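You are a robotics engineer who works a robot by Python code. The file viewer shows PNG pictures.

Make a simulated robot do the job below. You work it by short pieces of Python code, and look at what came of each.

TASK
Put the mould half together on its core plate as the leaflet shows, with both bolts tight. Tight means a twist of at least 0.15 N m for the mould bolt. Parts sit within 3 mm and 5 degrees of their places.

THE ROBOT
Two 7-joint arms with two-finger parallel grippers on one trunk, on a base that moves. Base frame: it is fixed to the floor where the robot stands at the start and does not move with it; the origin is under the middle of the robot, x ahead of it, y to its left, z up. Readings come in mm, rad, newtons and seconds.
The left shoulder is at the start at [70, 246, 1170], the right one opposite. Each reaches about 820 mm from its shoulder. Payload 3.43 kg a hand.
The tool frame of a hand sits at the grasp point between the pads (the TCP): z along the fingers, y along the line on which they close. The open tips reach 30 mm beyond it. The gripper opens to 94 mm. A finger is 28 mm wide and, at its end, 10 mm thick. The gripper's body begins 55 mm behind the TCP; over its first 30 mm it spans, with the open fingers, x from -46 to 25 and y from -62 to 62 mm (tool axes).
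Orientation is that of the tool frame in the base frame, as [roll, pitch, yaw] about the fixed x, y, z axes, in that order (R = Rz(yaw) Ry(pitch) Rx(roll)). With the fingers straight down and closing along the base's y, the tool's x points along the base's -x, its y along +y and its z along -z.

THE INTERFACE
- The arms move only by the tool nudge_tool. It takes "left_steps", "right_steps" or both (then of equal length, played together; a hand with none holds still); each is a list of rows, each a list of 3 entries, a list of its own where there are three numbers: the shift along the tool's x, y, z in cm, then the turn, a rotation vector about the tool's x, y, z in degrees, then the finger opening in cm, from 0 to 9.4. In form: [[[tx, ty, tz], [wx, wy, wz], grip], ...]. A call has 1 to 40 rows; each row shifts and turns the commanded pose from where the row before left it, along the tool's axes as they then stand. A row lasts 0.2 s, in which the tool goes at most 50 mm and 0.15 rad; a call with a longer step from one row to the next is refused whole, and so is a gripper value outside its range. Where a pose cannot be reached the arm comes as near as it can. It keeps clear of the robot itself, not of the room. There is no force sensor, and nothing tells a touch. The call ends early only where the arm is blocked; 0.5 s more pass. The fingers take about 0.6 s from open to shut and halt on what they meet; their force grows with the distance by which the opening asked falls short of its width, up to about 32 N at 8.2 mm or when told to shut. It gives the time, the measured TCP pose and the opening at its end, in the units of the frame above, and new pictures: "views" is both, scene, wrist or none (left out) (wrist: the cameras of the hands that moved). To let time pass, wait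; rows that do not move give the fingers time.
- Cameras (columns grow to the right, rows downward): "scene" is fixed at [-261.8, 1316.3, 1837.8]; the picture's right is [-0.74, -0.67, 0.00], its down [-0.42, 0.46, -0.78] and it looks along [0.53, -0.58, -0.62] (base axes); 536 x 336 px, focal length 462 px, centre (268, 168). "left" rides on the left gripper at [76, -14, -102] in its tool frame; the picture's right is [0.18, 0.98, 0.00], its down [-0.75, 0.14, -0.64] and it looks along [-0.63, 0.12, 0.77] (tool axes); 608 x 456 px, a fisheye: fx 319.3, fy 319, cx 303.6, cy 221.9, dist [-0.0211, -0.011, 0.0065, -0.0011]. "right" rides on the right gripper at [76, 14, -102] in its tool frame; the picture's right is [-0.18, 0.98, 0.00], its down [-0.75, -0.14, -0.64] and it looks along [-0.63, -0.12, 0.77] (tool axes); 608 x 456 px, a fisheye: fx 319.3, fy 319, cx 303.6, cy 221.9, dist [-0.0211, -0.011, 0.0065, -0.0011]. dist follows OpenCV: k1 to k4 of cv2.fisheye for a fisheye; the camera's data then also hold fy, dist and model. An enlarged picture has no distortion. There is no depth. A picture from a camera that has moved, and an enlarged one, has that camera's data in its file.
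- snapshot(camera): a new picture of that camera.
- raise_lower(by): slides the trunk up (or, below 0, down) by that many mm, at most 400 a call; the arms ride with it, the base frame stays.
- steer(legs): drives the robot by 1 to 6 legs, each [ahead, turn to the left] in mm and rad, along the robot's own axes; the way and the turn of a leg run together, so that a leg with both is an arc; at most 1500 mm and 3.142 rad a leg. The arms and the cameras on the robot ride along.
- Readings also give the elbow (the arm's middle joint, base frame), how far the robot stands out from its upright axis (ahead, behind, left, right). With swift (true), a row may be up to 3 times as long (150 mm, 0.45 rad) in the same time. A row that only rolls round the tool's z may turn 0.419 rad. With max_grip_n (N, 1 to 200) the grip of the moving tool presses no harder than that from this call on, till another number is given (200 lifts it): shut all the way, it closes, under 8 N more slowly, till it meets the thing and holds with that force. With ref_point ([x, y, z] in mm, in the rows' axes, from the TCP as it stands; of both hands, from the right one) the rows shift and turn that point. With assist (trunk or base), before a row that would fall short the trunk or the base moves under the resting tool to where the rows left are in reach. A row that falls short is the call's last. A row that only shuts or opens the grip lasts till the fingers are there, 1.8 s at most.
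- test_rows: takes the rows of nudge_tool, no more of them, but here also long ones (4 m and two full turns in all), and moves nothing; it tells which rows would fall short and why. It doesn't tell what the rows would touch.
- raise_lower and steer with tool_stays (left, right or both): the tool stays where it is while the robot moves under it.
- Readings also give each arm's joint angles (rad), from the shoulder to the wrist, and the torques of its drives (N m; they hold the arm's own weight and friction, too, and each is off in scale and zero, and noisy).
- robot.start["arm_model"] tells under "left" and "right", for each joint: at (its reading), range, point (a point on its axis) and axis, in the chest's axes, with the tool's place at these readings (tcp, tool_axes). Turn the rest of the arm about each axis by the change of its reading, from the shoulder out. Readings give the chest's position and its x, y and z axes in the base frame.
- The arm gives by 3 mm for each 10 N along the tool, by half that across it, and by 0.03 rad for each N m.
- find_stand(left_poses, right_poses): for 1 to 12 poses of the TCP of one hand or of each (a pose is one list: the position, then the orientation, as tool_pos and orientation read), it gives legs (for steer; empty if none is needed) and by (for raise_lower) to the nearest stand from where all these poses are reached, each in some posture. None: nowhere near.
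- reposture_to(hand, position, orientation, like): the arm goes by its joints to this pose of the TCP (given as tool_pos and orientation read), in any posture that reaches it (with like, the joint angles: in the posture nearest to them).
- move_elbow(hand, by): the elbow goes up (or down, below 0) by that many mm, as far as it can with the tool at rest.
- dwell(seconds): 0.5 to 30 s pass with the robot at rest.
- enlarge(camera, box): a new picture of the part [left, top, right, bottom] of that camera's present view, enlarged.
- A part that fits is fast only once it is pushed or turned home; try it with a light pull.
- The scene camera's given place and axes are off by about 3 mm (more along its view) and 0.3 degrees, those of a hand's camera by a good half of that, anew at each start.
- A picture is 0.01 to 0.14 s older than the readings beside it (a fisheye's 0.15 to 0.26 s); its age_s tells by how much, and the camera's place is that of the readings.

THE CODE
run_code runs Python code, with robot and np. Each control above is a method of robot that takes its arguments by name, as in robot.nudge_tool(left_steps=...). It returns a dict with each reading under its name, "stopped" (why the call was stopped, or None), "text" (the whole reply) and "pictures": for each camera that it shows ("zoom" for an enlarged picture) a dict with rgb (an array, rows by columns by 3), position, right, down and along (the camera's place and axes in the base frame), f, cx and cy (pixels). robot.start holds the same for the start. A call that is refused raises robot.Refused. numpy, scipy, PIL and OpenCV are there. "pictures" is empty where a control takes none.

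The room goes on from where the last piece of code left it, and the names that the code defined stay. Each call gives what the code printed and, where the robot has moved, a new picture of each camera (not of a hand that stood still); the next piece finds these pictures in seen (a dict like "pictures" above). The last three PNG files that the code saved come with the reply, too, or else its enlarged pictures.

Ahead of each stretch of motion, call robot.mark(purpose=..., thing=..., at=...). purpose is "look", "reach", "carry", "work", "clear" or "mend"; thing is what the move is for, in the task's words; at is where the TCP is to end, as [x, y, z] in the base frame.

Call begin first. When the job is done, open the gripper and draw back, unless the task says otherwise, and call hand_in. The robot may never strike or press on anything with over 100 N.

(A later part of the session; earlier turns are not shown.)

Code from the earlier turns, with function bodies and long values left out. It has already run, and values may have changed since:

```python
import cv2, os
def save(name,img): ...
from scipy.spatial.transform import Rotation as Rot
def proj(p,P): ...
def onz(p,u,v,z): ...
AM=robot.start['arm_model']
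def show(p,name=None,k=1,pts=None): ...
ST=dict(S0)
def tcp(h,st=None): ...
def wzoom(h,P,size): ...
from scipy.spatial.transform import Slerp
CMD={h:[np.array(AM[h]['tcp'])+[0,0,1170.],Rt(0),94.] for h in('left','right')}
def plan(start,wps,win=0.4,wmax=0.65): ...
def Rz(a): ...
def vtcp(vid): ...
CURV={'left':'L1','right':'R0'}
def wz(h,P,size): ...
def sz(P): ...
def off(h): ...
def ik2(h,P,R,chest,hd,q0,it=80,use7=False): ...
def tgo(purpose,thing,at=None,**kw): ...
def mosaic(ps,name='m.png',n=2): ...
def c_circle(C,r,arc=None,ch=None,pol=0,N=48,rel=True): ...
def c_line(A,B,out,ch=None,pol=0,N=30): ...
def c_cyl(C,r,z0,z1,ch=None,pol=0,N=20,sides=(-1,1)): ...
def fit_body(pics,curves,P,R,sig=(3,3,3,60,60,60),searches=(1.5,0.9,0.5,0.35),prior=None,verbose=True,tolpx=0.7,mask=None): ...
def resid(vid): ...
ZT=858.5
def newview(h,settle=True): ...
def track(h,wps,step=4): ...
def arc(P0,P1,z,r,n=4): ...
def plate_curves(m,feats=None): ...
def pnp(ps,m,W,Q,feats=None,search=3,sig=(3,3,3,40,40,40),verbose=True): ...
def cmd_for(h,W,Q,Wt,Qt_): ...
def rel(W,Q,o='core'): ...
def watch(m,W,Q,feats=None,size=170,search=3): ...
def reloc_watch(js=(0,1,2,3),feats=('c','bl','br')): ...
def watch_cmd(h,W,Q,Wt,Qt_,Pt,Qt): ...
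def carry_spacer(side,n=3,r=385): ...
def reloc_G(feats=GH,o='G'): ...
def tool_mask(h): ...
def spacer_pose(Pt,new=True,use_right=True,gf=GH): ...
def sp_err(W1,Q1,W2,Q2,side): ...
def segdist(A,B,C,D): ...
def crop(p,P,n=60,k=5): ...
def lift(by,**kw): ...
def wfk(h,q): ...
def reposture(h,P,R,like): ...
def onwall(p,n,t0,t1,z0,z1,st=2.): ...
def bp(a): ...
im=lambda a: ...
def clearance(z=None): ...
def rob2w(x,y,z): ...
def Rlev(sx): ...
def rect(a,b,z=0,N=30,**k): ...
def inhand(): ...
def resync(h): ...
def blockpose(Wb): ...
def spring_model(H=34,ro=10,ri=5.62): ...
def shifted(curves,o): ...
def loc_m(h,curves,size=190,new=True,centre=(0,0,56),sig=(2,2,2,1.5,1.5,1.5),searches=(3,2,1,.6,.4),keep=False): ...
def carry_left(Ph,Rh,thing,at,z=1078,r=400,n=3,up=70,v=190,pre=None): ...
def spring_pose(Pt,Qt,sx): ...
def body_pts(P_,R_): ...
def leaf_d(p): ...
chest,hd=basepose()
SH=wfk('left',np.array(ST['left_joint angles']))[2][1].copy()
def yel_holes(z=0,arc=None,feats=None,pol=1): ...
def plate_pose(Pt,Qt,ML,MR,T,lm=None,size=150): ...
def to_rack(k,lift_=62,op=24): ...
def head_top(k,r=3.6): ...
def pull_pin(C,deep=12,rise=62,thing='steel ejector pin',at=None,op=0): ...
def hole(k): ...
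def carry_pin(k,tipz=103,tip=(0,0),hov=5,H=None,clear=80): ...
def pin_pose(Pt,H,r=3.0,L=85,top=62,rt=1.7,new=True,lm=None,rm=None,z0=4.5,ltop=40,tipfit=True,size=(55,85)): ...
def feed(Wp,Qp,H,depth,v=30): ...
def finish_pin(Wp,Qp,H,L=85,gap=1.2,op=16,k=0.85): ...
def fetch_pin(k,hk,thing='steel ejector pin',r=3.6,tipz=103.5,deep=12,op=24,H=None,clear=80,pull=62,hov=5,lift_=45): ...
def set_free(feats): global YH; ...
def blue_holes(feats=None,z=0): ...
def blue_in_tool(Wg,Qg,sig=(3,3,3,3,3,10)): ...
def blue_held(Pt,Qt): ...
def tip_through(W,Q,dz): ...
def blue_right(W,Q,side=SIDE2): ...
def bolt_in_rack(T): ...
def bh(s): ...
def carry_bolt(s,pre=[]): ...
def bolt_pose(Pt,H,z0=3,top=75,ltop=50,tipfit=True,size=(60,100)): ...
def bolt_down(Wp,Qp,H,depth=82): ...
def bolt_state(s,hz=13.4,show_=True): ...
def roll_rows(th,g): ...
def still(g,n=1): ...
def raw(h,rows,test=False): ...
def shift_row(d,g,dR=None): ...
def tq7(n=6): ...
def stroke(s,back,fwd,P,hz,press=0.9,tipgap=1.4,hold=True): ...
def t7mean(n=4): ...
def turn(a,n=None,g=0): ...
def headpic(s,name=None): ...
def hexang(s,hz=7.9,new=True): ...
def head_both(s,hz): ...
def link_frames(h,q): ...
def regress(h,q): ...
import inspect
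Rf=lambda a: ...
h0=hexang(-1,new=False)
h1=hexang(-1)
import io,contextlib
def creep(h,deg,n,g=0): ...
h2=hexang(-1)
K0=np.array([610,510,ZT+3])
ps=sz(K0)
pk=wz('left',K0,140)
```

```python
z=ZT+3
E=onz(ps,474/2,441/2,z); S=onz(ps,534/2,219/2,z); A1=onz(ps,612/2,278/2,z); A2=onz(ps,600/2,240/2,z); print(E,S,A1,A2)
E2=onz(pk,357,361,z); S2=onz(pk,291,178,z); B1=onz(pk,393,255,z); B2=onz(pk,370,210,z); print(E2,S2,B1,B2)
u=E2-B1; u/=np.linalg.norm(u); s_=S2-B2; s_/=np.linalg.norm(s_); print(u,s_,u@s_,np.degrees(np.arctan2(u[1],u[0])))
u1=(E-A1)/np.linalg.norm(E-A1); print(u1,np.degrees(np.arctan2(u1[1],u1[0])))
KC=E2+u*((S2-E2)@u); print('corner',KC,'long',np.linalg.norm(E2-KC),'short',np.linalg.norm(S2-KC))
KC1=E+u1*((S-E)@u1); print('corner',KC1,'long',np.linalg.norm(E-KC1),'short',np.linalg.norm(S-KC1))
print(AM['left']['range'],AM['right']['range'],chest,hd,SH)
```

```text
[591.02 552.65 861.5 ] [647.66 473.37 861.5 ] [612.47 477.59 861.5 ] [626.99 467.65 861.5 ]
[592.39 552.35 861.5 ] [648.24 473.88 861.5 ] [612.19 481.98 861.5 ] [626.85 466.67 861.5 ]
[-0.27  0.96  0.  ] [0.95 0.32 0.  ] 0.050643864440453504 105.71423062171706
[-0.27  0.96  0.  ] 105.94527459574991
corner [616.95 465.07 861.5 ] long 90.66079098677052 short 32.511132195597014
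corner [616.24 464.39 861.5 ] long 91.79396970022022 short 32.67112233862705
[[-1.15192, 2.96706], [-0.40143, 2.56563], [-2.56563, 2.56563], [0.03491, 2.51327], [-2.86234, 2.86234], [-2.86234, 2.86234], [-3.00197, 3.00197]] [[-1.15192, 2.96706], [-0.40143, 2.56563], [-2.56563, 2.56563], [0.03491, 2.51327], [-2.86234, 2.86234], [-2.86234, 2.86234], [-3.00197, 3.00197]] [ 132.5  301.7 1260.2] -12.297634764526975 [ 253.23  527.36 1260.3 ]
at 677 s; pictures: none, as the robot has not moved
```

```python
def kframe(az): a=np.radians(az); u=np.array([np.cos(a),np.sin(a),0]); s=np.array([u[1],-u[0],0]); return np.stack([s,u,[0,0,1.]],1)   # key axes: x=s, y=u, z=n
KQ0=kframe(105.7); KC0=np.array([616.8,464.9,ZT+3])
LK=(np.array([0,68,27.5]),np.array([[0,1,0],[1,0,0],[0,0,-1.]]).T)      # left TCP in key frame
RKk=(np.array([-20,11,0.]),np.array([[0,-1,0],[0,0,-1],[1,0,0.]]).T)
print(np.linalg.det(LK[1]),np.linalg.det(RKk[1]))
def hp(W,Q,rel_): return W+Q@rel_[0],Q@rel_[1]
def vkey(gam,al):
    a=np.radians(al); s=np.array([0,np.sin(a),-np.cos(a)]); u=np.array([-1.,0,0]); return Rz(gam)@np.stack([s,u,np.cross(s,u)],1)
print('psi now',Rot.from_matrix(CMD['left'][1]).as_euler('xyz',degrees=True)[2]-180,ST['left_joint angles'])
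Pp,Rp=hp(KC0,KQ0,LK)
def sim(h,start,q,wps,step=5,pr=True):
    ps=plan(start,wps); q=np.array(q)
    for i,(P,R,g) in enumerate(ps):
        q,e,el,dd,m=ik2(h,P,R,chest,hd,q,it=12,use7=True)
        if pr and (i%step==0 or i==len(ps)-1): print(' ',i,P.round(),q,round(e,3),el.round(),round(dd))
    return q,e,el,m,ps[-1]
P0=CMD['left'][0]
qL,_,_,_,sL=sim('left',CMD['left'],ST['left_joint angles'],[(P0+[0,0,25],None,None,70),(Pp+[0,0,160],Rp,None,170),(Pp,None,None,100)])
for W in([520,330,1120],[540,300,1120],[500,290,1110]):
  for gam in(-12,10,30):
    for al in(35,45,55):
        Q=vkey(gam,al); PL,RL=hp(np.array(W,float),Q,LK); PR,RR=hp(np.array(W,float),Q,RKk)
        a=sim('left',sL,qL,[(Pp+[0,0,100],None,None,100),(PL,RL,None,150)],pr=False); b=sim('right',CMD['right'],ST['right_joint angles'],[(PR,RR,None,150)],pr=False)
        print(W,gam,al,'L',a[0].round(1),round(a[1],3),a[2].round(),round(a[3],2),'R',b[0].round(1),round(b[1],3),b[2].round(),round(b[3],2))
```

```text
1.0 1.0
psi now -224.3759934432669 [1.464, -0.003, 1.574, 1.353, -1.079, -1.88, -1.74]
  0 [ 558.  101. 1034.] [ 1.5  -0.01  1.55  1.35 -1.05 -1.86 -1.75] 0.0 [ 528.  434. 1239.] 526
  5 [ 565.  169. 1055.] [ 1.68  0.22  1.41  1.62 -0.94 -1.73 -1.38] 0.0 [ 542.  500. 1288.] 475
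  10 [ 575.  275. 1053.] [ 1.82  0.56  1.26  1.92 -0.95 -1.6  -0.85] 0.0 [ 530.  599. 1315.] 409
  15 [ 585.  382. 1051.] [ 1.93  0.9   1.13  2.11 -0.99 -1.59 -0.38] 0.0 [ 486.  693. 1318.] 363
  20 [ 594.  488. 1050.] [ 1.99  1.27  1.05  2.18 -1.02 -1.69  0.05] 0.0 [ 415.  767. 1292.] 344
  25 [598. 530. 989.] [ 1.84  1.37  1.03  2.14 -1.21 -1.56  0.14] 0.0 [ 394.  782. 1268.] 355
  30 [598. 530. 894.] [ 1.63  1.25  0.97  2.01 -1.45 -1.26  0.08] 0.0 [ 423.  764. 1250.] 387
  31 [598. 530. 889.] [ 1.62  1.24  0.97  2.   -1.46 -1.25  0.08] 0.0 [ 425.  762. 1249.] 390
[520, 330, 1120] -12 35 L [ 1.8  1.6  1.3  2.5 -0.7 -1.   0.9] 0.118 [ 323.  810. 1253.] 0.01 R [1.8 0.4 1.5 2.  1.4 1.1 1.3] 0.0 [ 391. -108. 1308.] 0.47
[520, 330, 1120] -12 45 L [ 1.9  1.6  1.3  2.5 -0.8 -1.1  1.2] 0.135 [ 349.  802. 1264.] 0.01 R [1.7 0.5 1.5 2.1 1.4 0.8 1.3] 0.0 [ 377. -132. 1288.] 0.39
[520, 330, 1120] -12 55 L [ 2.   1.4  1.4  2.5 -0.8 -1.2  1.4] 0.116 [ 382.  788. 1281.] 0.01 R [1.6 0.6 1.5 2.2 1.5 0.6 1.3] 0.0 [ 362. -152. 1266.] 0.35
[520, 330, 1120] 10 35 L [ 1.7  1.9  1.3  2.5 -1.2 -0.8  1.4] 0.687 [ 252.  818. 1241.] 0.01 R [1.7 0.4 1.6 1.9 1.7 1.2 0.7] 0.0 [ 399.  -99. 1290.] 0.63
[520, 330, 1120] 10 45 L [ 1.9  1.7  1.3  2.5 -1.2 -1.   1.8] 0.552 [ 323.  810. 1256.] 0.01 R [1.6 0.5 1.6 1.9 1.8 1.1 0.6] 0.0 [ 388. -120. 1263.] 0.6
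[520, 330, 1120] 10 55 L [ 2.   1.4  1.4  2.5 -1.1 -1.2  2.1] 0.371 [ 389.  784. 1287.] 0.01 R [1.5 0.6 1.6 1.9 1.9 1.  0.5] 0.0 [ 375. -134. 1232.] 0.59
[520, 330, 1120] 30 35 L [ 1.5  2.6  1.4  2.5 -1.4 -0.7  1.4] 1.466 [  73.  755. 1271.] 0.01 R [1.7 0.3 1.6 1.7 1.7 1.5 0.1] 0.0 [ 412.  -75. 1285.] 0.72
[520, 330, 1120] 30 45 L [ 1.9  1.6  1.4  2.5 -1.7 -1.1  2.6] 0.826 [ 341.  805. 1262.] 0.01 R [1.6 0.4 1.6 1.7 1.8 1.4 0. ] 0.0 [ 406.  -88. 1258.] 0.77
[520, 330, 1120] 30 55 L [ 2.   1.2  1.4  2.5 -1.4 -1.2  2.8] 0.43 [ 432.  750. 1315.] 0.01 R [ 1.4  0.4  1.7  1.7  1.9  1.4 -0.1] 0.0 [ 400.  -96. 1229.] 0.8
[540, 300, 1120] -12 35 L [ 1.8  1.5  1.3  2.5 -0.7 -0.9  0.9] 0.0 [ 372.  793. 1266.] 0.03 R [1.7 0.5 1.5 2.  1.5 1.1 1.2] 0.0 [ 379. -127. 1303.] 0.49
[540, 300, 1120] -12 45 L [ 1.9  1.4  1.3  2.5 -0.8 -1.   1.2] 0.0 [ 394.  781. 1279.] 0.03 R [1.7 0.6 1.5 2.1 1.5 0.9 1.2] 0.0 [ 363. -150. 1282.] 0.43
[540, 300, 1120] -12 55 L [ 1.9  1.2  1.3  2.5 -0.8 -1.2  1.5] 0.0 [ 421.  762. 1298.] 0.04 R [1.6 0.7 1.5 2.1 1.6 0.7 1.1] 0.0 [ 346. -167. 1258.] 0.39
[540, 300, 1120] 10 35 L [ 1.8  1.5  1.3  2.5 -1.5 -0.7  1.8] 0.428 [ 355.  800. 1261.] 0.01 R [1.7 0.5 1.6 1.8 1.7 1.3 0.5] 0.0 [ 389. -115. 1288.] 0.66
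[540, 300, 1120] 10 45 L [ 1.9  1.4  1.3  2.5 -1.4 -0.9  2. ] 0.308 [ 399.  778. 1282.] 0.01 R [1.6 0.6 1.6 1.9 1.8 1.2 0.5] 0.0 [ 378. -133. 1261.] 0.65
[540, 300, 1120] 10 55 L [ 2.   1.2  1.3  2.5 -1.2 -1.1  2.1] 0.151 [ 437.  748. 1310.] 0.01 R [1.5 0.6 1.6 1.9 1.9 1.1 0.3] 0.0 [ 366. -146. 1232.] 0.64
[540, 300, 1120] 30 35 L [ 1.7  1.4  1.3  2.5 -2.1 -1.   2.8] 0.715 [ 385.  787. 1264.] 0.01 R [1.7 0.4 1.6 1.7 1.8 1.5 0. ] 0.0 [ 405.  -89. 1286.] 0.77
[540, 300, 1120] 30 45 L [ 1.8  1.1  1.4  2.5 -1.8 -1.1  2.8] 0.421 [ 445.  744. 1294.] 0.01 R [ 1.6  0.4  1.6  1.6  1.9  1.5 -0.1] 0.0 [ 400. -100. 1260.] 0.81
[540, 300, 1120] 30 55 L [ 2.   1.   1.3  2.5 -1.5 -1.2  2.8] 0.177 [ 470.  706. 1339.] 0.01 R [ 1.5  0.4  1.6  1.6  2.   1.5 -0.2] 0.0 [ 395. -106. 1233.] 0.84
[500, 290, 1110] -12 35 L [ 1.8  1.5  1.2  2.5 -0.9 -0.8  1. ] 0.22 [ 361.  798. 1261.] 0.01 R [1.7 0.6 1.5 2.2 1.4 1.  1.3] 0.0 [ 364. -145. 1302.] 0.33
[500, 290, 1110] -12 45 L [ 1.9  1.4  1.3  2.5 -0.9 -0.9  1.3] 0.213 [ 389.  784. 1276.] 0.01 R [1.7 0.7 1.5 2.2 1.4 0.8 1.3] 0.0 [ 344. -168. 1282.] 0.27
[500, 290, 1110] -12 55 L [ 1.9  1.2  1.3  2.5 -1.  -1.1  1.6] 0.159 [ 422.  761. 1297.] 0.01 R [1.6 0.8 1.5 2.3 1.5 0.6 1.2] 0.0 [ 325. -185. 1260.] 0.23
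[500, 290, 1110] 10 35 L [ 1.7  1.7  1.2  2.5 -1.6 -0.7  1.8] 0.802 [ 299.  814. 1247.] 0.01 R [1.7 0.6 1.5 2.  1.7 1.2 0.6] 0.0 [ 373. -137. 1286.] 0.49
[500, 290, 1110] 10 45 L [ 1.9  1.4  1.3  2.5 -1.5 -0.9  2.1] 0.59 [ 383.  787. 1274.] 0.01 R [1.6 0.7 1.6 2.  1.8 1.1 0.5] 0.0 [ 359. -155. 1260.] 0.47
[500, 290, 1110] 10 55 L [ 2.   1.1  1.3  2.5 -1.3 -1.1  2.3] 0.36 [ 441.  744. 1312.] 0.01 R [1.4 0.7 1.6 2.  1.9 1.  0.4] 0.0 [ 344. -168. 1232.] 0.47
[500, 290, 1110] 30 35 L [ 1.6  2.3  1.2  2.5 -2.  -0.8  2.2] 1.626 [ 151.  799. 1241.] 0.01 R [1.7 0.5 1.5 1.8 1.7 1.4 0.1] 0.0 [ 390. -115. 1282.] 0.66
[500, 290, 1110] 30 45 L [ 1.8  1.1  1.4  2.5 -1.8 -1.2  3. ] 0.63 [ 451.  740. 1285.] 0.01 R [1.6 0.5 1.6 1.8 1.9 1.4 0. ] 0.0 [ 383. -126. 1256.] 0.69
[500, 290, 1110] 30 55 L [ 2.   0.9  1.4  2.5 -1.5 -1.2  3. ] 0.306 [ 482.  686. 1346.] 0.01 R [ 1.4  0.6  1.6  1.8  2.   1.4 -0.1] 0.0 [ 375. -133. 1228.] 0.73
at 677 s; pictures: none, as the robot has not moved
```

```python
for W in([600,260,1110],[590,200,1120],[560,220,1120]):
  for gam in(-12,-25,-40):
    for al in(40,50):
        Q=vkey(gam,al); PL,RL=hp(np.array(W,float),Q,LK); PR,RR=hp(np.array(W,float),Q,RKk)
        a=sim('left',sL,qL,[(Pp+[0,0,100],None,None,100),(PL,RL,None,150)],pr=False); b=sim('right',CMD['right'],ST['right_joint angles'],[(PR,RR,None,150)],pr=False)
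        print(W,gam,al,'L',a[0].round(1),round(a[1],3),a[2].round(),round(a[3],2),'R',b[0].round(1),round(b[1],3),b[2].round(),round(b[3],2),'leaf',round(min(leaf_d(PR+RR@[x,y,z]) for x,y,z in((110,0,-110),(50,50,-200),(60,0,-280)))))
```

```text
[600, 260, 1110] -12 40 L [ 1.8  1.2  1.3  2.2 -0.7 -0.9  1. ] 0.0 [ 443.  746. 1286.] 0.27 R [1.6 0.6 1.5 1.9 1.6 1.  0.9] 0.0 [ 368. -144. 1279.] 0.65 leaf 254
[600, 260, 1110] -12 50 L [ 1.9  1.1  1.3  2.2 -0.8 -1.   1.3] 0.0 [ 459.  729. 1303.] 0.29 R [1.5 0.7 1.6 1.9 1.7 0.9 0.8] 0.0 [ 352. -162. 1254.] 0.61 leaf 251
[600, 260, 1110] -25 40 L [ 1.8  1.1  1.3  2.1 -0.4 -1.1  0.7] 0.0 [ 455.  736. 1288.] 0.42 R [1.7 0.6 1.5 2.  1.4 0.9 1.3] 0.0 [ 364. -147. 1291.] 0.55 leaf 278
[600, 260, 1110] -25 50 L [ 1.9  1.   1.3  2.1 -0.6 -1.2  1. ] 0.0 [ 465.  723. 1302.] 0.41 R [1.6 0.7 1.5 2.  1.4 0.7 1.3] 0.0 [ 347. -166. 1272.] 0.48 leaf 277
[600, 260, 1110] -40 40 L [ 1.8  1.   1.3  1.9 -0.2 -1.4  0.5] 0.0 [ 476.  712. 1293.] 0.61 R [1.8 0.6 1.4 2.1 1.1 1.  1.8] 0.0 [ 367. -141. 1304.] 0.46 leaf 306
[600, 260, 1110] -40 50 L [ 1.9  1.   1.3  1.9 -0.4 -1.4  0.7] 0.0 [ 479.  705. 1306.] 0.57 R [1.7 0.7 1.4 2.1 0.9 0.8 2. ] 0.0 [ 352. -161. 1282.] 0.37 leaf 309
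[590, 200, 1120] -12 40 L [ 1.8  1.   1.3  2.2 -0.8 -0.7  1.2] 0.0 [ 483.  701. 1302.] 0.32 R [1.7 0.8 1.5 1.9 1.7 1.1 0.7] 0.0 [ 329. -181. 1281.] 0.58 leaf 276
[590, 200, 1120] -12 50 L [ 1.9  0.9  1.3  2.2 -0.9 -0.9  1.4] 0.0 [ 494.  680. 1321.] 0.35 R [1.6 0.9 1.6 2.  1.8 0.9 0.6] 0.0 [ 311. -195. 1258.] 0.55 leaf 273
[590, 200, 1120] -25 40 L [ 1.8  0.9  1.3  2.1 -0.5 -1.   0.8] 0.0 [ 489.  695. 1297.] 0.46 R [1.7 0.8 1.5 2.  1.5 1.  1.1] 0.0 [ 321. -186. 1290.] 0.47 leaf 300
[590, 200, 1120] -25 50 L [ 1.9  0.9  1.3  2.  -0.6 -1.1  1.1] 0.0 [ 497.  677. 1315.] 0.46 R [1.6 0.9 1.5 2.1 1.6 0.8 1.1] 0.0 [ 301. -202. 1271.] 0.41 leaf 299
[590, 200, 1120] -40 40 L [ 1.8  0.8  1.3  1.9 -0.3 -1.3  0.6] 0.0 [ 502.  673. 1298.] 0.65 R [1.8 0.8 1.4 2.1 1.2 1.  1.7] 0.0 [ 322. -184. 1302.] 0.37 leaf 328
[590, 200, 1120] -40 50 L [ 1.8  0.8  1.3  1.9 -0.4 -1.3  0.8] 0.0 [ 505.  662. 1315.] 0.62 R [1.7 0.9 1.4 2.2 1.1 0.7 1.8] 0.0 [ 302. -200. 1284.] 0.29 leaf 331
[560, 220, 1120] -12 40 L [ 1.8  1.1  1.3  2.3 -0.9 -0.7  1.2] 0.0 [ 464.  724. 1298.] 0.19 R [1.7 0.8 1.5 2.1 1.6 1.1 0.9] 0.0 [ 326. -183. 1284.] 0.46 leaf 299
[560, 220, 1120] -12 50 L [ 1.9  1.   1.3  2.3 -0.9 -0.9  1.5] 0.0 [ 479.  702. 1317.] 0.22 R [1.6 0.9 1.5 2.1 1.8 0.9 0.8] 0.0 [ 307. -198. 1262.] 0.43 leaf 296
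[560, 220, 1120] -25 40 L [ 1.8  1.   1.3  2.2 -0.6 -1.   0.9] 0.0 [ 470.  719. 1294.] 0.32 R [1.7 0.8 1.5 2.2 1.4 1.  1.3] 0.0 [ 321. -186. 1294.] 0.36 leaf 322
[560, 220, 1120] -25 50 L [ 1.9  0.9  1.3  2.2 -0.7 -1.1  1.1] 0.0 [ 481.  701. 1312.] 0.32 R [1.7 0.9 1.5 2.2 1.5 0.7 1.3] 0.0 [ 299. -202. 1276.] 0.3 leaf 322
[560, 220, 1120] -40 40 L [ 1.8  0.9  1.3  2.  -0.3 -1.3  0.6] 0.0 [ 486.  699. 1297.] 0.5 R [1.8 0.8 1.4 2.2 1.1 1.  1.8] 0.0 [ 325. -181. 1306.] 0.27 leaf 351
[560, 220, 1120] -40 50 L [ 1.9  0.9  1.3  2.  -0.4 -1.3  0.8] 0.0 [ 490.  688. 1312.] 0.47 R [1.7 0.9 1.4 2.3 1.  0.8 1.9] 0.0 [ 305. -198. 1285.] 0.19 leaf 354
at 677 s; pictures: none, as the robot has not moved
```

```python
P0=CMD['left'][0].copy(); R0=CMD['left'][1].copy(); sl=Slerp([0,1],Rot.from_matrix([R0,Rp])); Rf=lambda a:sl(a).as_matrix()
Ph=Pp+[0,0,42]-np.array([1,0.7,-2])
wp=[(None,None,26,50,0.05),(None,None,None,50,0.35),(P0+[0,0,26],None,None,70),(np.r_[(P0+(Ph-P0)*0.58)[:2],1056],Rf(0.58),None,200),(Ph+[-4,-25,50],Rf(0.95),None,200),(Ph+[0,0,8],Rp,None,120),(Ph,None,None,50)]
track('left',wp,step=4)
r=tgo('reach','hex key',at=Pp,left=wp)
newview('left'); pk=wz('left',KC0+KQ0@[8,45,0],115); show(pk,'a.png',k=2,pts=[KC0+KQ0@p for p in([0,0,3],[32.5,0,3],[0,91,3])])
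```

```text
0 [ 558.  101. 1031.] [ 1.49 -0.01  1.54  1.34 -1.06 -1.86 -1.76] 0.0 [ 528.  434. 1237.] 526
4 [ 559.  108. 1054.] [ 1.61  0.01  1.48  1.38 -0.96 -1.81 -1.73] 0.0 [ 531.  441. 1268.] 519
8 [ 566.  188. 1056.] [ 1.73  0.28  1.37  1.68 -0.93 -1.68 -1.29] 0.0 [ 541.  518. 1300.] 462
12 [ 574.  273. 1056.] [ 1.83  0.55  1.26  1.91 -0.94 -1.6  -0.87] 0.0 [ 530.  596. 1320.] 410
16 [ 582.  357. 1051.] [ 1.92  0.82  1.15  2.07 -0.98 -1.57 -0.48] 0.0 [ 498.  671. 1322.] 371
20 [ 588.  440. 1014.] [ 1.9   1.09  1.03  2.15 -1.13 -1.53 -0.15] 0.0 [ 456.  733. 1297.] 351
24 [595. 515. 965.] [ 1.82  1.3   0.97  2.12 -1.28 -1.46  0.09] 0.0 [ 411.  772. 1270.] 358
27 [597. 530. 933.] [ 1.75  1.3   0.96  2.07 -1.36 -1.37  0.1 ] 0.0 [ 411.  772. 1261.] 371
28 rows: every row is in reach
left tcp [597.3 530.2 930. ] cmd [597.4  529.66 933.  ] d [-0.1   0.54 -3.  ] drot [-0.15  0.11 -0.05] w 25.6 
  q [1.662, 1.321, 1.054, 2.075, -1.361, -1.405, 0.101] elbow [408.3, 777.4, 1249.9] tq [9.98, -1.02, 7.18, 1.84, -0.08, 0.08, -0.06] chest [134.6, 301.8, 1255.4] t 683.7
at 684 s; pictures: scene, left, a.png
```

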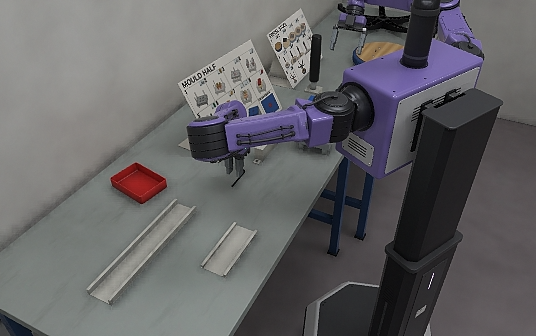

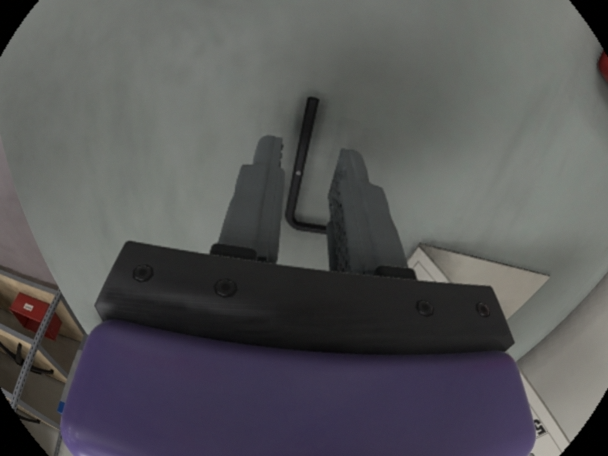

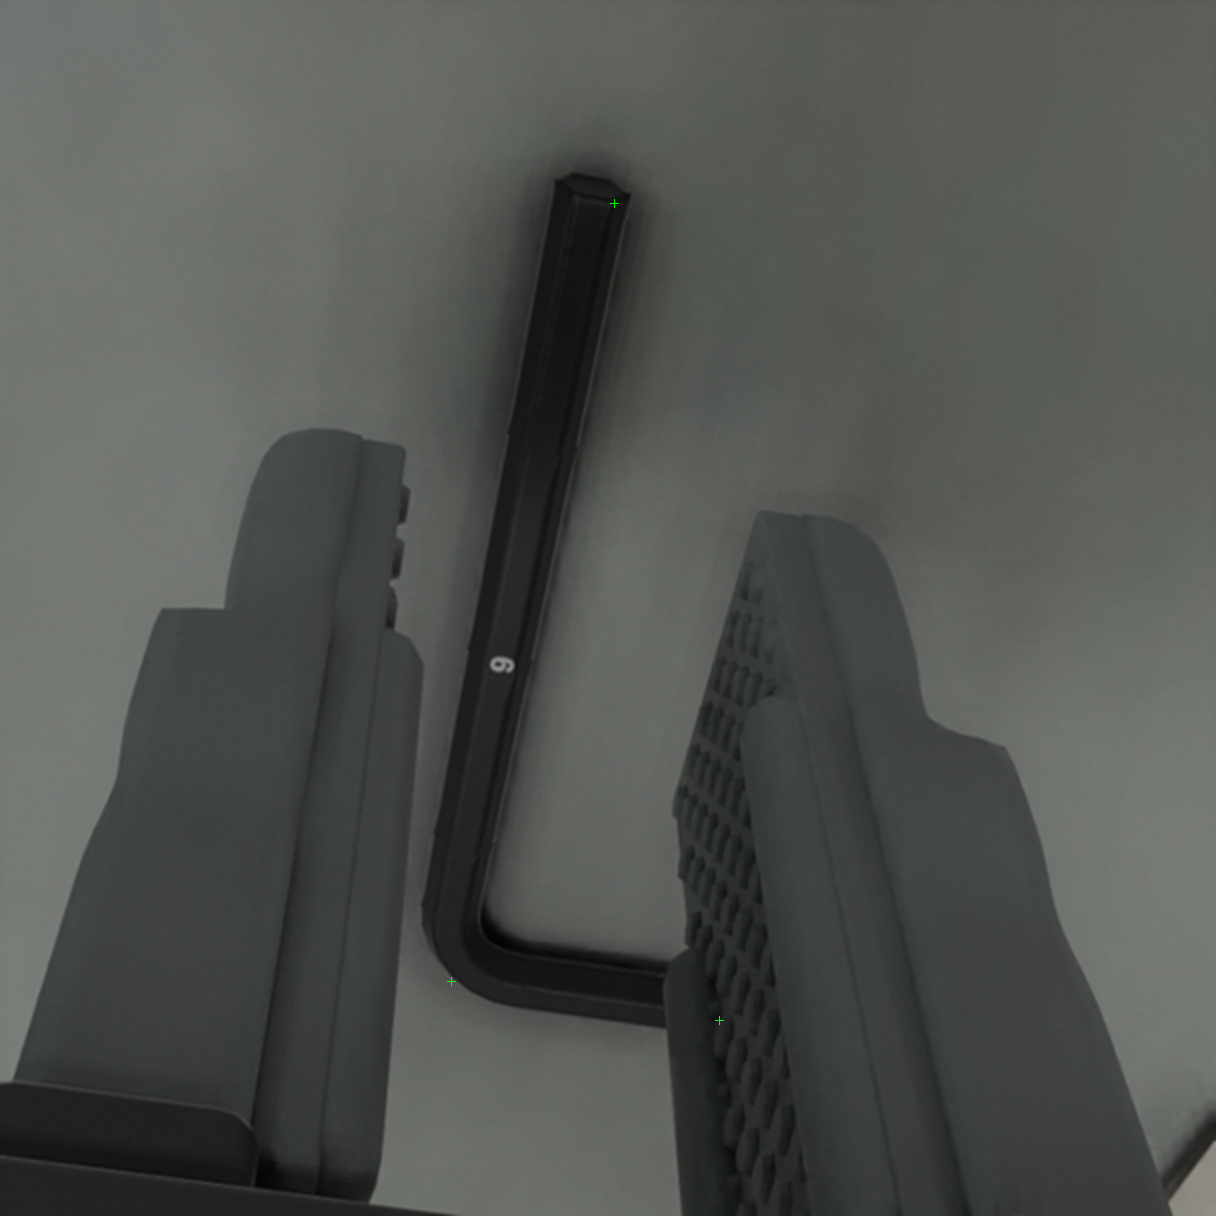

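```python
print('off',off('left'),ST['left_tool_pos'],ST['chest position'])
HR=3/np.cos(np.pi/6)
def hexsil(axis,a0,a1,N=20,pol=1,sides=(0,1),ch=None):
    # silhouette of one arm in the key frame (x=s, y=u, z=n); corners lie in the L plane
    ax=np.eye(3)[axis]; e1=np.eye(3)[1-axis]; e2=np.array([0,0,1.]); V=np.array([HR*(np.cos(t)*e1+np.sin(t)*e2) for t in np.radians(np.arange(0,360,60))])
    def g(c):
        c2=c-ax*(c@ax); side=np.cross(ax,c2); side/=np.linalg.norm(side); d=c2/np.linalg.norm(c2)
        sc=(V@side)/(np.linalg.norm(c2)-V@d); X=[];O=[]
        for k in sides:
            v=V[sc.argmax() if k else sc.argmin()]; X.append(v+np.linspace(a0,a1,N)[:,None]*ax); O.append(np.tile(side*(1 if k else -1),(N,1)))
        X=np.vstack(X); return X,np.tile(ax,(len(X),1)),np.vstack(O)
    return g,ch,pol
pk['ov']=[]
Wk,Qk=fit_body([pk],[hexsil(1,14,88,N=40),hexsil(0,12,24,N=12)],KC0,KQ0,sig=(4,4,.05,.1,.1,30),searches=(3.5,2,1,.5))
P,R=vtcp(CURV['left']); print(Wk,np.degrees(np.arctan2(Qk[1,1],Qk[0,1])),'tcp in key',Qk.T@(P-Wk),'free end',Qk.T@(onz(pk,592/2,187/2,ZT+3)-Wk))
ps=sz(Wk+Qk@[0,60,20]); 
Ws,Qs=fit_body([ps],[hexsil(1,14,55,N=30),hexsil(0,12,30,N=12)],Wk,Qk,sig=(4,4,.05,.1,.1,.1),searches=(2.5,1.5,1))
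print('scene key',Ws-Wk)
w=ST['left_width']/2
tips=[P+R@[x,y,30] for x in(-14,14) for y in(-w-10,-w,w,w+10)]
show(ps,'b.png',k=3,pts=[t+(Ws-Wk) for t in tips]+[Ws+Qs@[0,92,0]]); show(pk,'a.png',k=1,pts=tips)
```

```text
off [-0.2   0.46 -2.81] [597.4, 530.1, 930.2] [134.6, 301.9, 1255.4]
fit n 104 inl 0.59 rms px 0.39 sd [0.08 0.08 0.05 0.1  0.1  1.2 ]
[615.6  463.59 861.49] 105.8503752513791 tcp in key [ 0.47 69.03 68.7 ] free end [-0.25 92.03  0.01]
fit n 62 inl 0.87 rms px 0.53 sd [0.18 0.56 0.05 0.1  0.1  0.1 ]
scene key [ 1.42 -2.04  0.  ]
at 684 s; pictures: b.png, a.png
```

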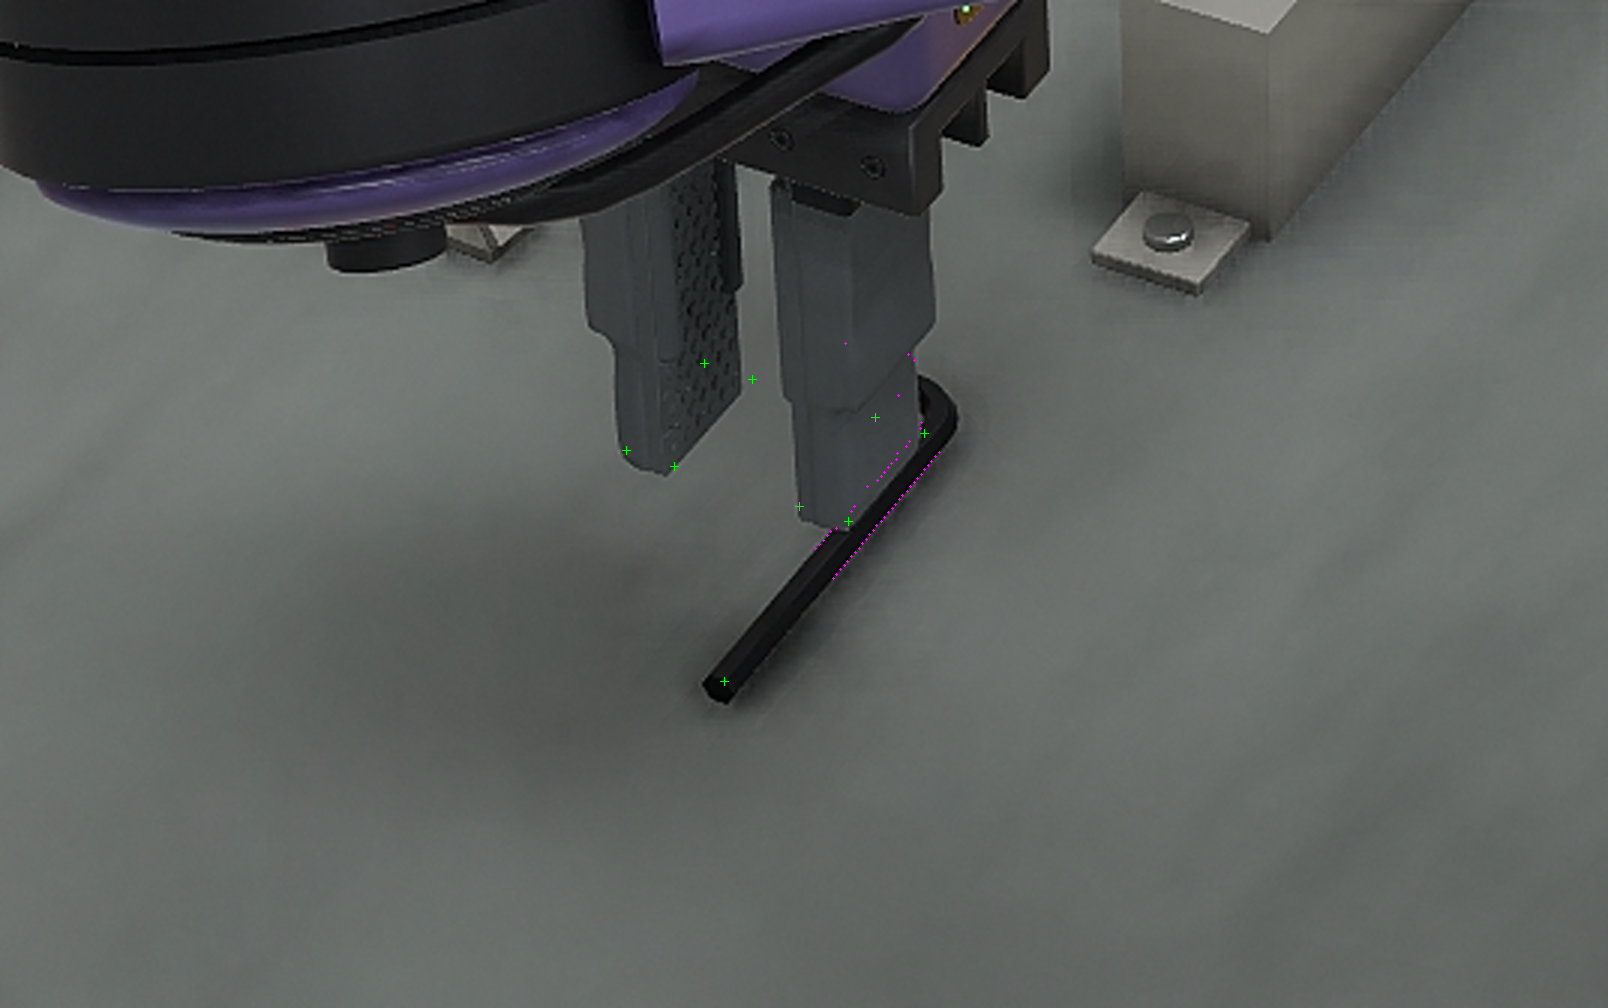

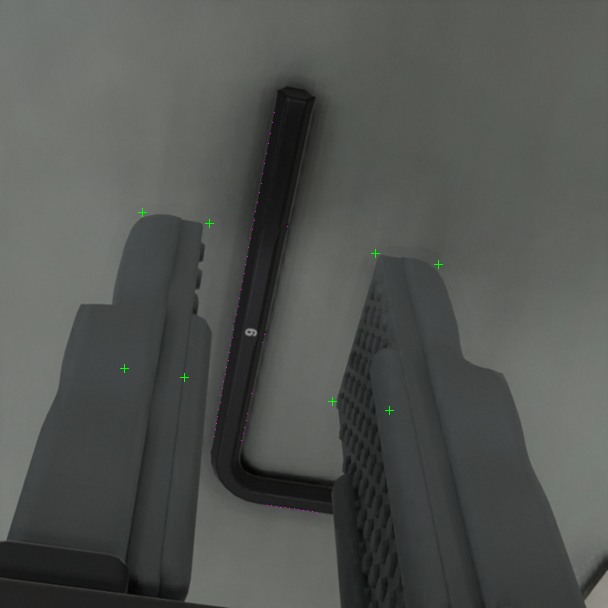

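```python
KC0,KQ0=Wk.copy(),kframe(105.85)
Pg=CMD['left'][0]+KQ0@[-0.3,0,0]-[0,0,41.0]
tgo(None,None,left=[(Pg+[0,0,5],None,18,60),(Pg,None,None,18)])
newview('left'); P,R=vtcp(CURV['left']); print('tcp in key (readings)',KQ0.T@(P-KC0),np.degrees(KQ0.T@R[:,2]))
pk=wz('left',KC0+KQ0@[0,72,0],50); ps=sz(KC0+KQ0@[0,60,10]); w=ST['left_width']/2
tips=[P+R@[x,y,30] for x in(-14,14) for y in(-w-10,-w,w,w+10)]; ends=[KC0+KQ0@[HR*np.cos(t),92,HR*np.sin(t)] for t in np.radians(np.arange(0,360,60))]
g=lambda im,e=0.6:(255*(im/255.)**e).astype(np.uint8)
save('a.png',g(show(pk,k=2,pts=tips+ends))); show(ps,'b.png',k=3,pts=tips+[KC0+KQ0@[0,92,0]])
```

```text
7 rows: every row is in reach
left tcp [598.  530.1 890.7] cmd [597.11 529.58 892.  ] d [ 0.89  0.52 -1.3 ] drot [-0.13  0.06 -0.16] w 18.2 
  q [1.539, 1.262, 1.068, 2.004, -1.457, -1.292, 0.079] elbow [421.0, 766.4, 1239.7] tq [9.41, -0.21, 6.2, 2.0, 0.04, 0.18, -0.05] chest [132.5, 302.8, 1256.8] t 685.8
tcp in key (readings) [ 1.31 68.27 28.56] [ -0.13  -0.   -57.3 ]
at 686 s; pictures: scene, left, a.png, b.png
```

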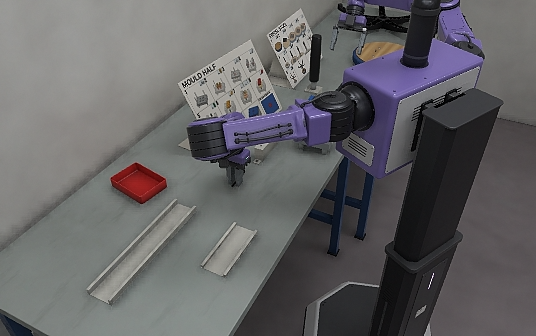

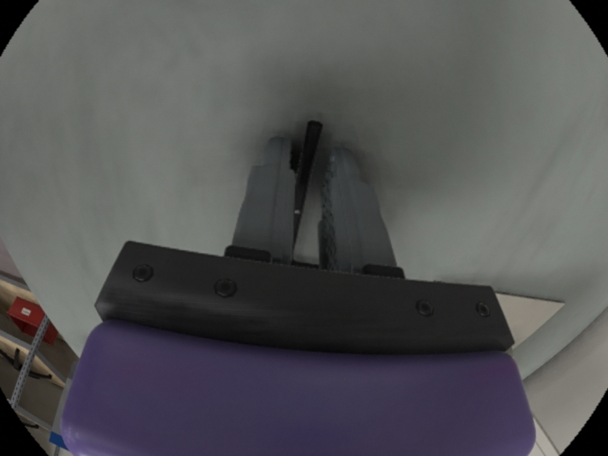

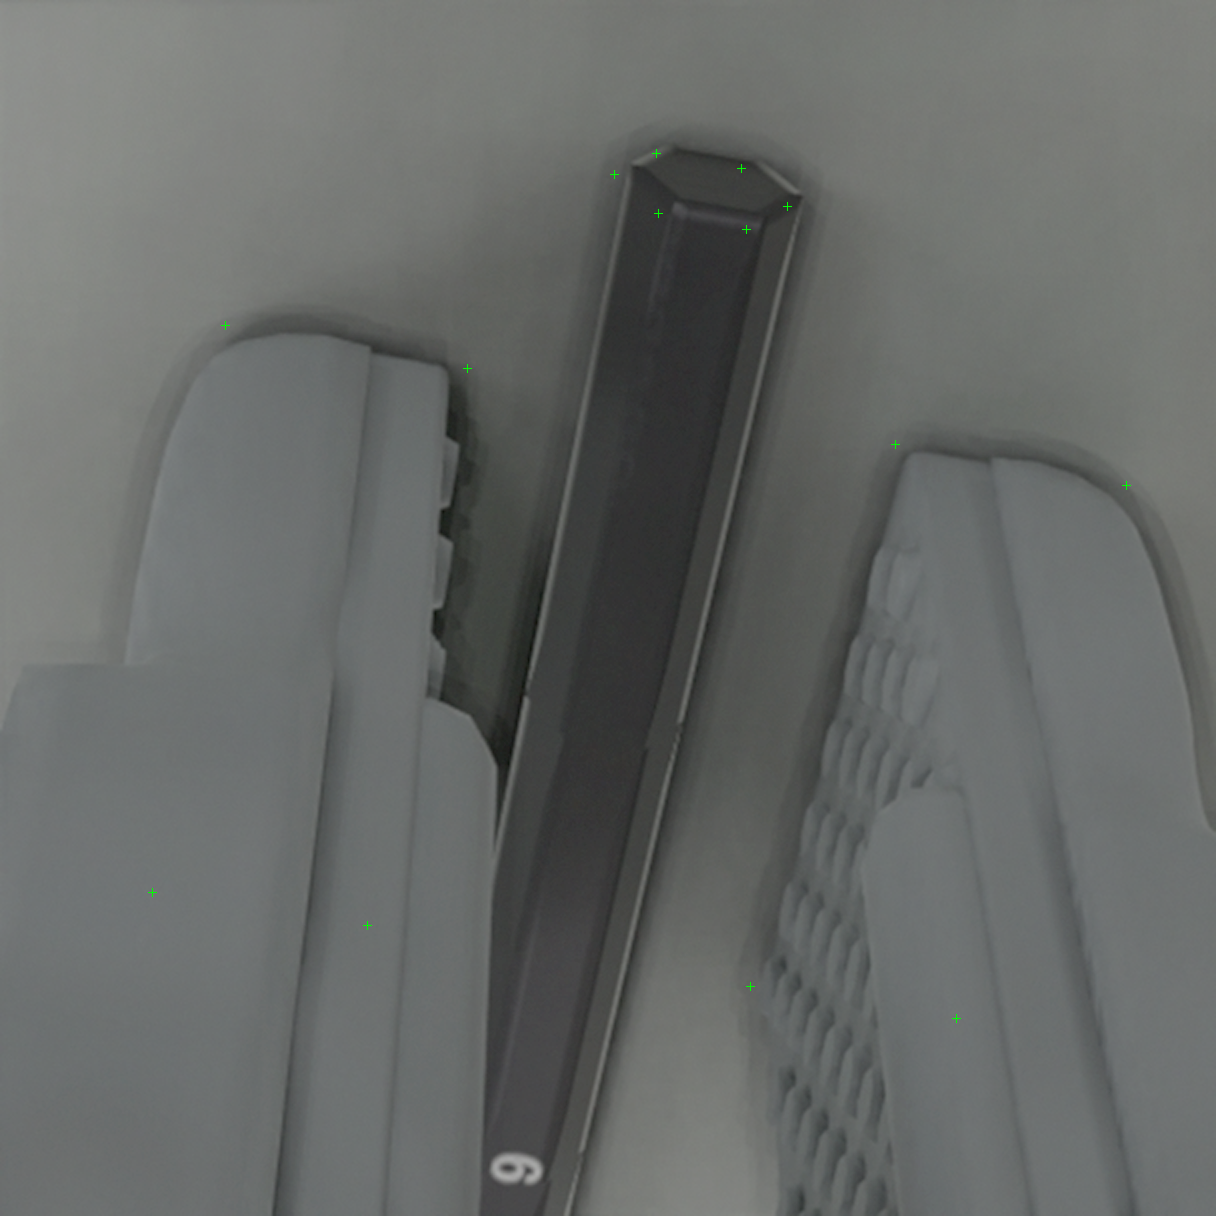

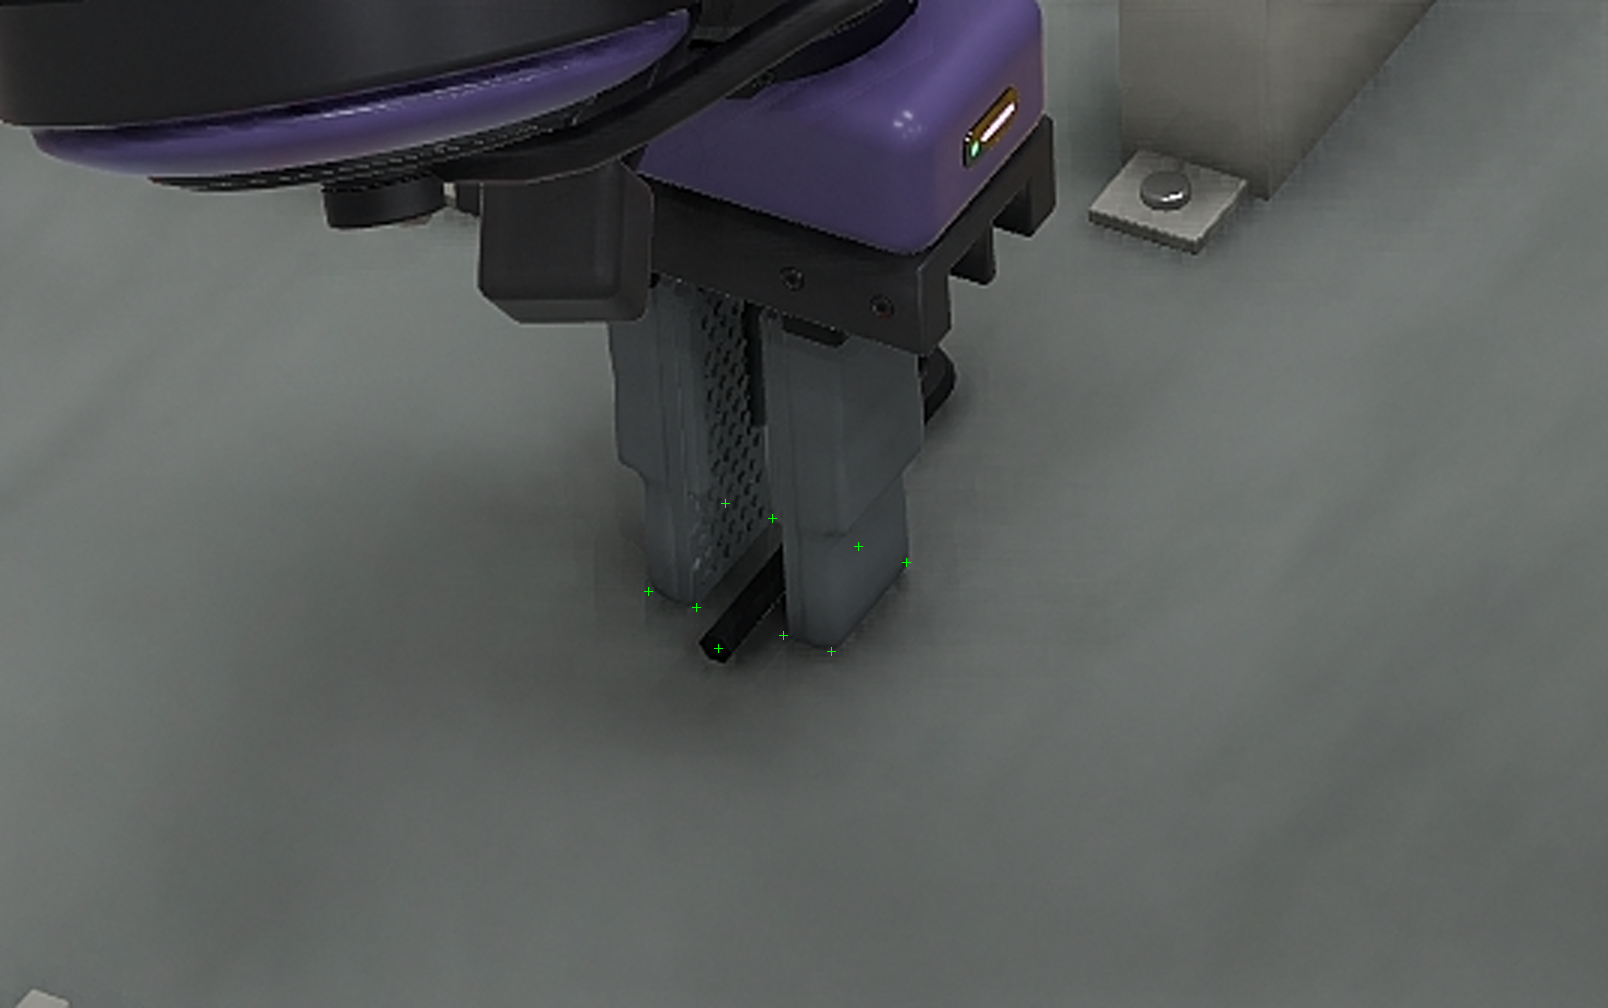

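```python
Pg=CMD['left'][0]+KQ0@[-0.5,0,0]-[0,0,1.8]
tgo(None,None,left=[(Pg,None,None,8),(None,None,None,50,0.4),(None,None,0,50,0.5),(None,None,None,50,0.4)])
print('width',ST['left_width']); PG_KEY=(CMD['left'][0].copy(),CMD['left'][1].copy(),np.array(ST['left_tool_pos']))
assert 3<ST['left_width']<8
KW=np.array([600,260,1110.]); KQ=vkey(-25,45); PL,RL=hp(KW,KQ,LK)
tgo('carry','hex key',at=PL,left=[(Pg+[0,0,4],None,None,20),(Pg+[0,0,18],None,None,40)])
newview('left'); P,R=vtcp(CURV['left']); Wk=P-R@LK[1].T@LK[0]; Qk=R@LK[1].T
pk=wz('left',Wk+Qk@[0,80,0],40); ps=sz(Wk+Qk@[0,50,0]); ends=[Wk+Qk@[HR*np.cos(t),92,HR*np.sin(t)] for t in np.radians(np.arange(0,360,60))]
save('a.png',g(show(pk,k=1,pts=ends))); show(ps,'b.png',k=2,pts=[Wk+Qk@p for p in([0,92,0],[0,0,0],[32.5,0,0])])
```

```text
10 rows: every row is in reach
left tcp [596.2 531.1 889.3] cmd [596.63 529.44 890.2 ] d [-0.43  1.66 -0.9 ] drot [-0.04  0.14 -0.22] w 5.6 
  q [1.541, 1.265, 1.065, 2.011, -1.463, -1.292, 0.084] elbow [418.7, 766.4, 1241.9] tq [8.48, 0.12, 5.48, 1.59, -0.09, 0.34, -0.14] chest [132.0, 302.6, 1256.7] t 688.7
width 5.6
5 rows: every row is in reach
left tcp [597.2 529.8 904.6] cmd [596.63 529.44 908.2 ] d [ 0.57  0.36 -3.6 ] drot [-0.32  0.3  -0.1 ] w 5.6 
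  q [1.578, 1.292, 1.07, 2.039, -1.426, -1.333, 0.087] elbow [415.6, 771.9, 1242.8] tq [11.1, 0.41, 7.25, 2.07, 0.1, -0.04, -0.16] chest [133.5, 303.2, 1256.8] t 690.1
at 691 s; pictures: scene, left, a.png, b.png
```

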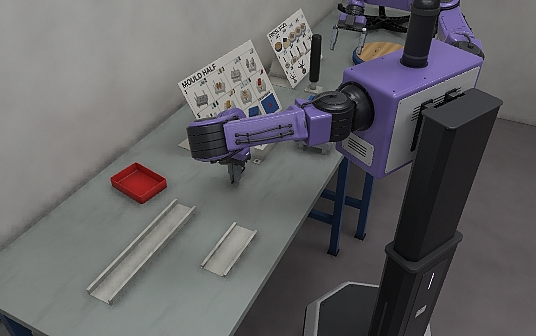

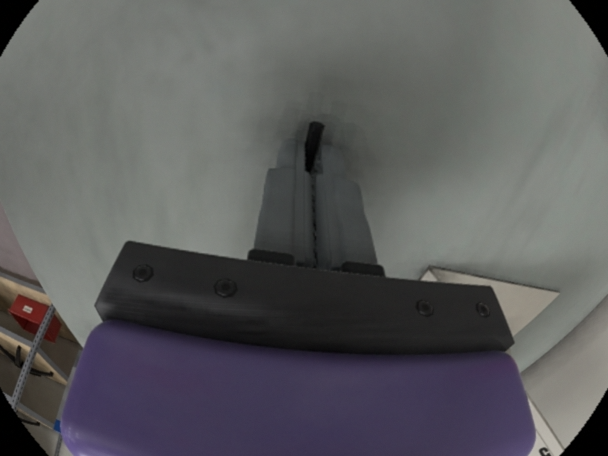

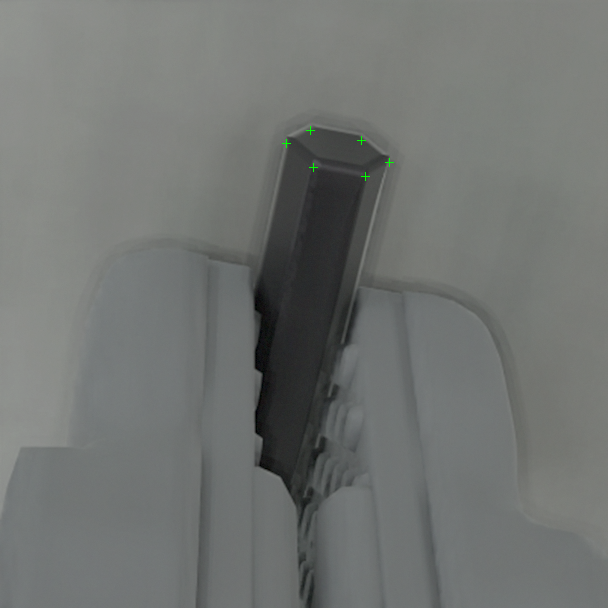

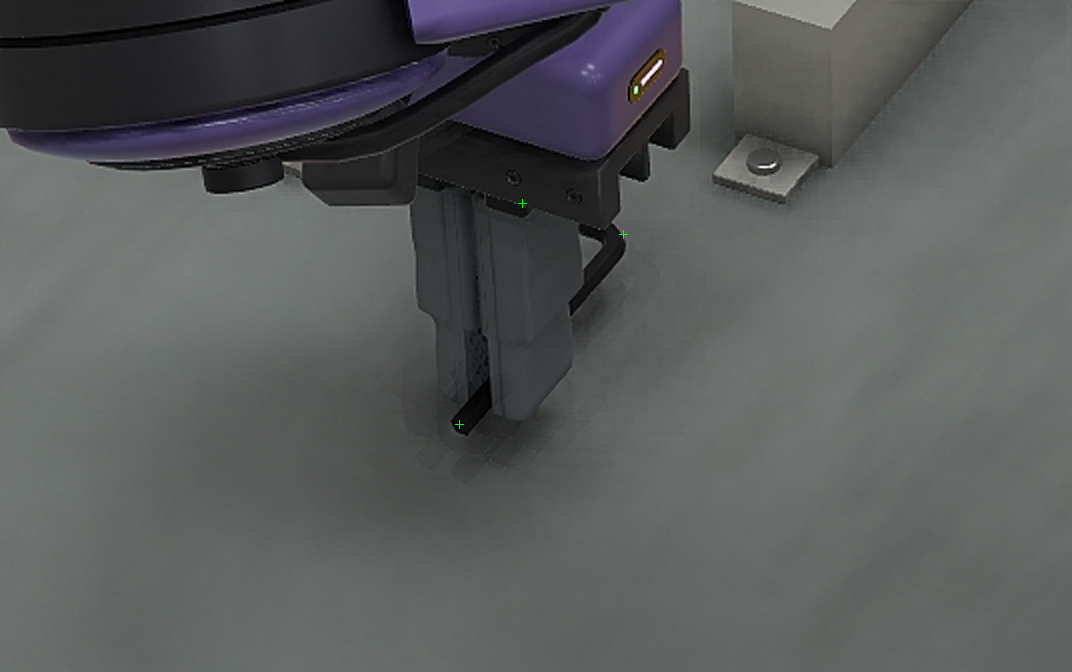

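```python
PR,RR=hp(KW,KQ,RKk); P0=CMD['left'][0].copy(); R0=CMD['left'][1].copy(); sl=Slerp([0,1],Rot.from_matrix([R0,RL])); Rf=lambda a:sl(a).as_matrix()
wl=[(P0+[0,-8,70],Rf(0.12),None,130),(P0+[-14,-70,180],Rf(0.5),None,150),(PL+[-2,20,-3],Rf(0.95),None,150),(PL,RL,None,70)]
Pr0=CMD['right'][0].copy()
wr=[(Pr0+(PR-70*RR[:,2]-Pr0)*0.999,RR,26,115),(PR-42*RR[:,2],None,None,60)]
track('left',wl); track('right',wr)
r=tgo(None,None,left=wl,right=wr)
newview('left'); newview('right')
def key_from_left():
    P,R=vtcp(CURV['left']); return P-R@LK[1].T@LK[0],R@LK[1].T
Wk,Qk=key_from_left()
pr=wz('right',Wk+Qk@[8,35,0],110); pl=wz('left',Wk+Qk@[0,70,0],70); pts=[Wk+Qk@p for p in([0,92,0],[0,0,0],[32.5,0,0],[0,40,0])]
mosaic([g(show(pl,pts=pts)),g(show(pr,pts=pts))])
```

```text
0 [597. 529. 914.] [ 1.59  1.29  1.07  2.04 -1.41 -1.35  0.1 ] 0.0 [ 413.  770. 1248.] 378
4 [ 593.  506. 1005.] [ 1.76  1.34  1.16  2.08 -1.   -1.59  0.26] 0.0 [ 402.  777. 1266.] 369
8 [ 578.  442. 1092.] [ 1.87  1.28  1.25  2.06 -0.59 -1.63  0.57] 0.0 [ 415.  768. 1284.] 374
12 [ 549.  339. 1123.] [ 1.83  1.15  1.3   2.11 -0.52 -1.27  0.81] 0.0 [ 446.  743. 1290.] 362
15 [ 547.  306. 1129.] [ 1.81  1.08  1.32  2.1  -0.53 -1.15  0.86] 0.0 [ 460.  730. 1292.] 364
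0 [ 623.  -95. 1130.] [1.82 0.81 1.22 1.12 1.68 2.01 0.63] 0.0 [ 319. -185. 1306.] 560
4 [ 608.  -17. 1141.] [1.81 0.94 1.37 1.52 1.73 1.69 0.83] 0.0 [ 289. -205. 1300.] 494
8 [ 591.   69. 1154.] [1.77 0.97 1.47 1.82 1.73 1.38 0.97] 0.0 [ 282. -210. 1294.] 432
12 [ 574.  154. 1166.] [1.75 0.91 1.52 2.02 1.66 1.1  1.1 ] 0.0 [ 296. -202. 1294.] 384
16 [ 568.  218. 1162.] [1.74 0.8  1.51 2.08 1.53 0.91 1.24] 0.0 [ 325. -183. 1295.] 368
18 [ 572.  225. 1154.] [1.73 0.77 1.49 2.07 1.51 0.89 1.26] 0.0 [ 331. -178. 1294.] 372
19 rows: every row is in reach
left tcp [ 545.9  308.6 1127.7] cmd [ 546.59  306.36 1129.45] d [-0.69  2.24 -1.75] drot [0.03 0.24 0.1 ] w 5.6 
  q [1.819, 1.086, 1.312, 2.101, -0.52, -1.152, 0.859] elbow [458.6, 731.9, 1288.5] tq [12.4, -0.75, 8.04, 0.31, 0.59, 0.54, -0.1] chest [133.2, 303.2, 1256.7] t 695.0
right tcp [ 572.   225.  1154.5] cmd [ 571.5   224.92 1153.84] d [0.5  0.08 0.66] drot [ 0.26  0.13 -0.1 ] w 27.0 
  q [1.731, 0.773, 1.499, 2.072, 1.515, 0.888, 1.26] elbow [330.0, -178.2, 1290.0] tq [14.15, -0.63, 8.78, -1.27, -0.02, -0.68, -0.09] chest [133.2, 303.2, 1256.7] t 695.0
at 696 s; pictures: scene, right, left, m.png
```

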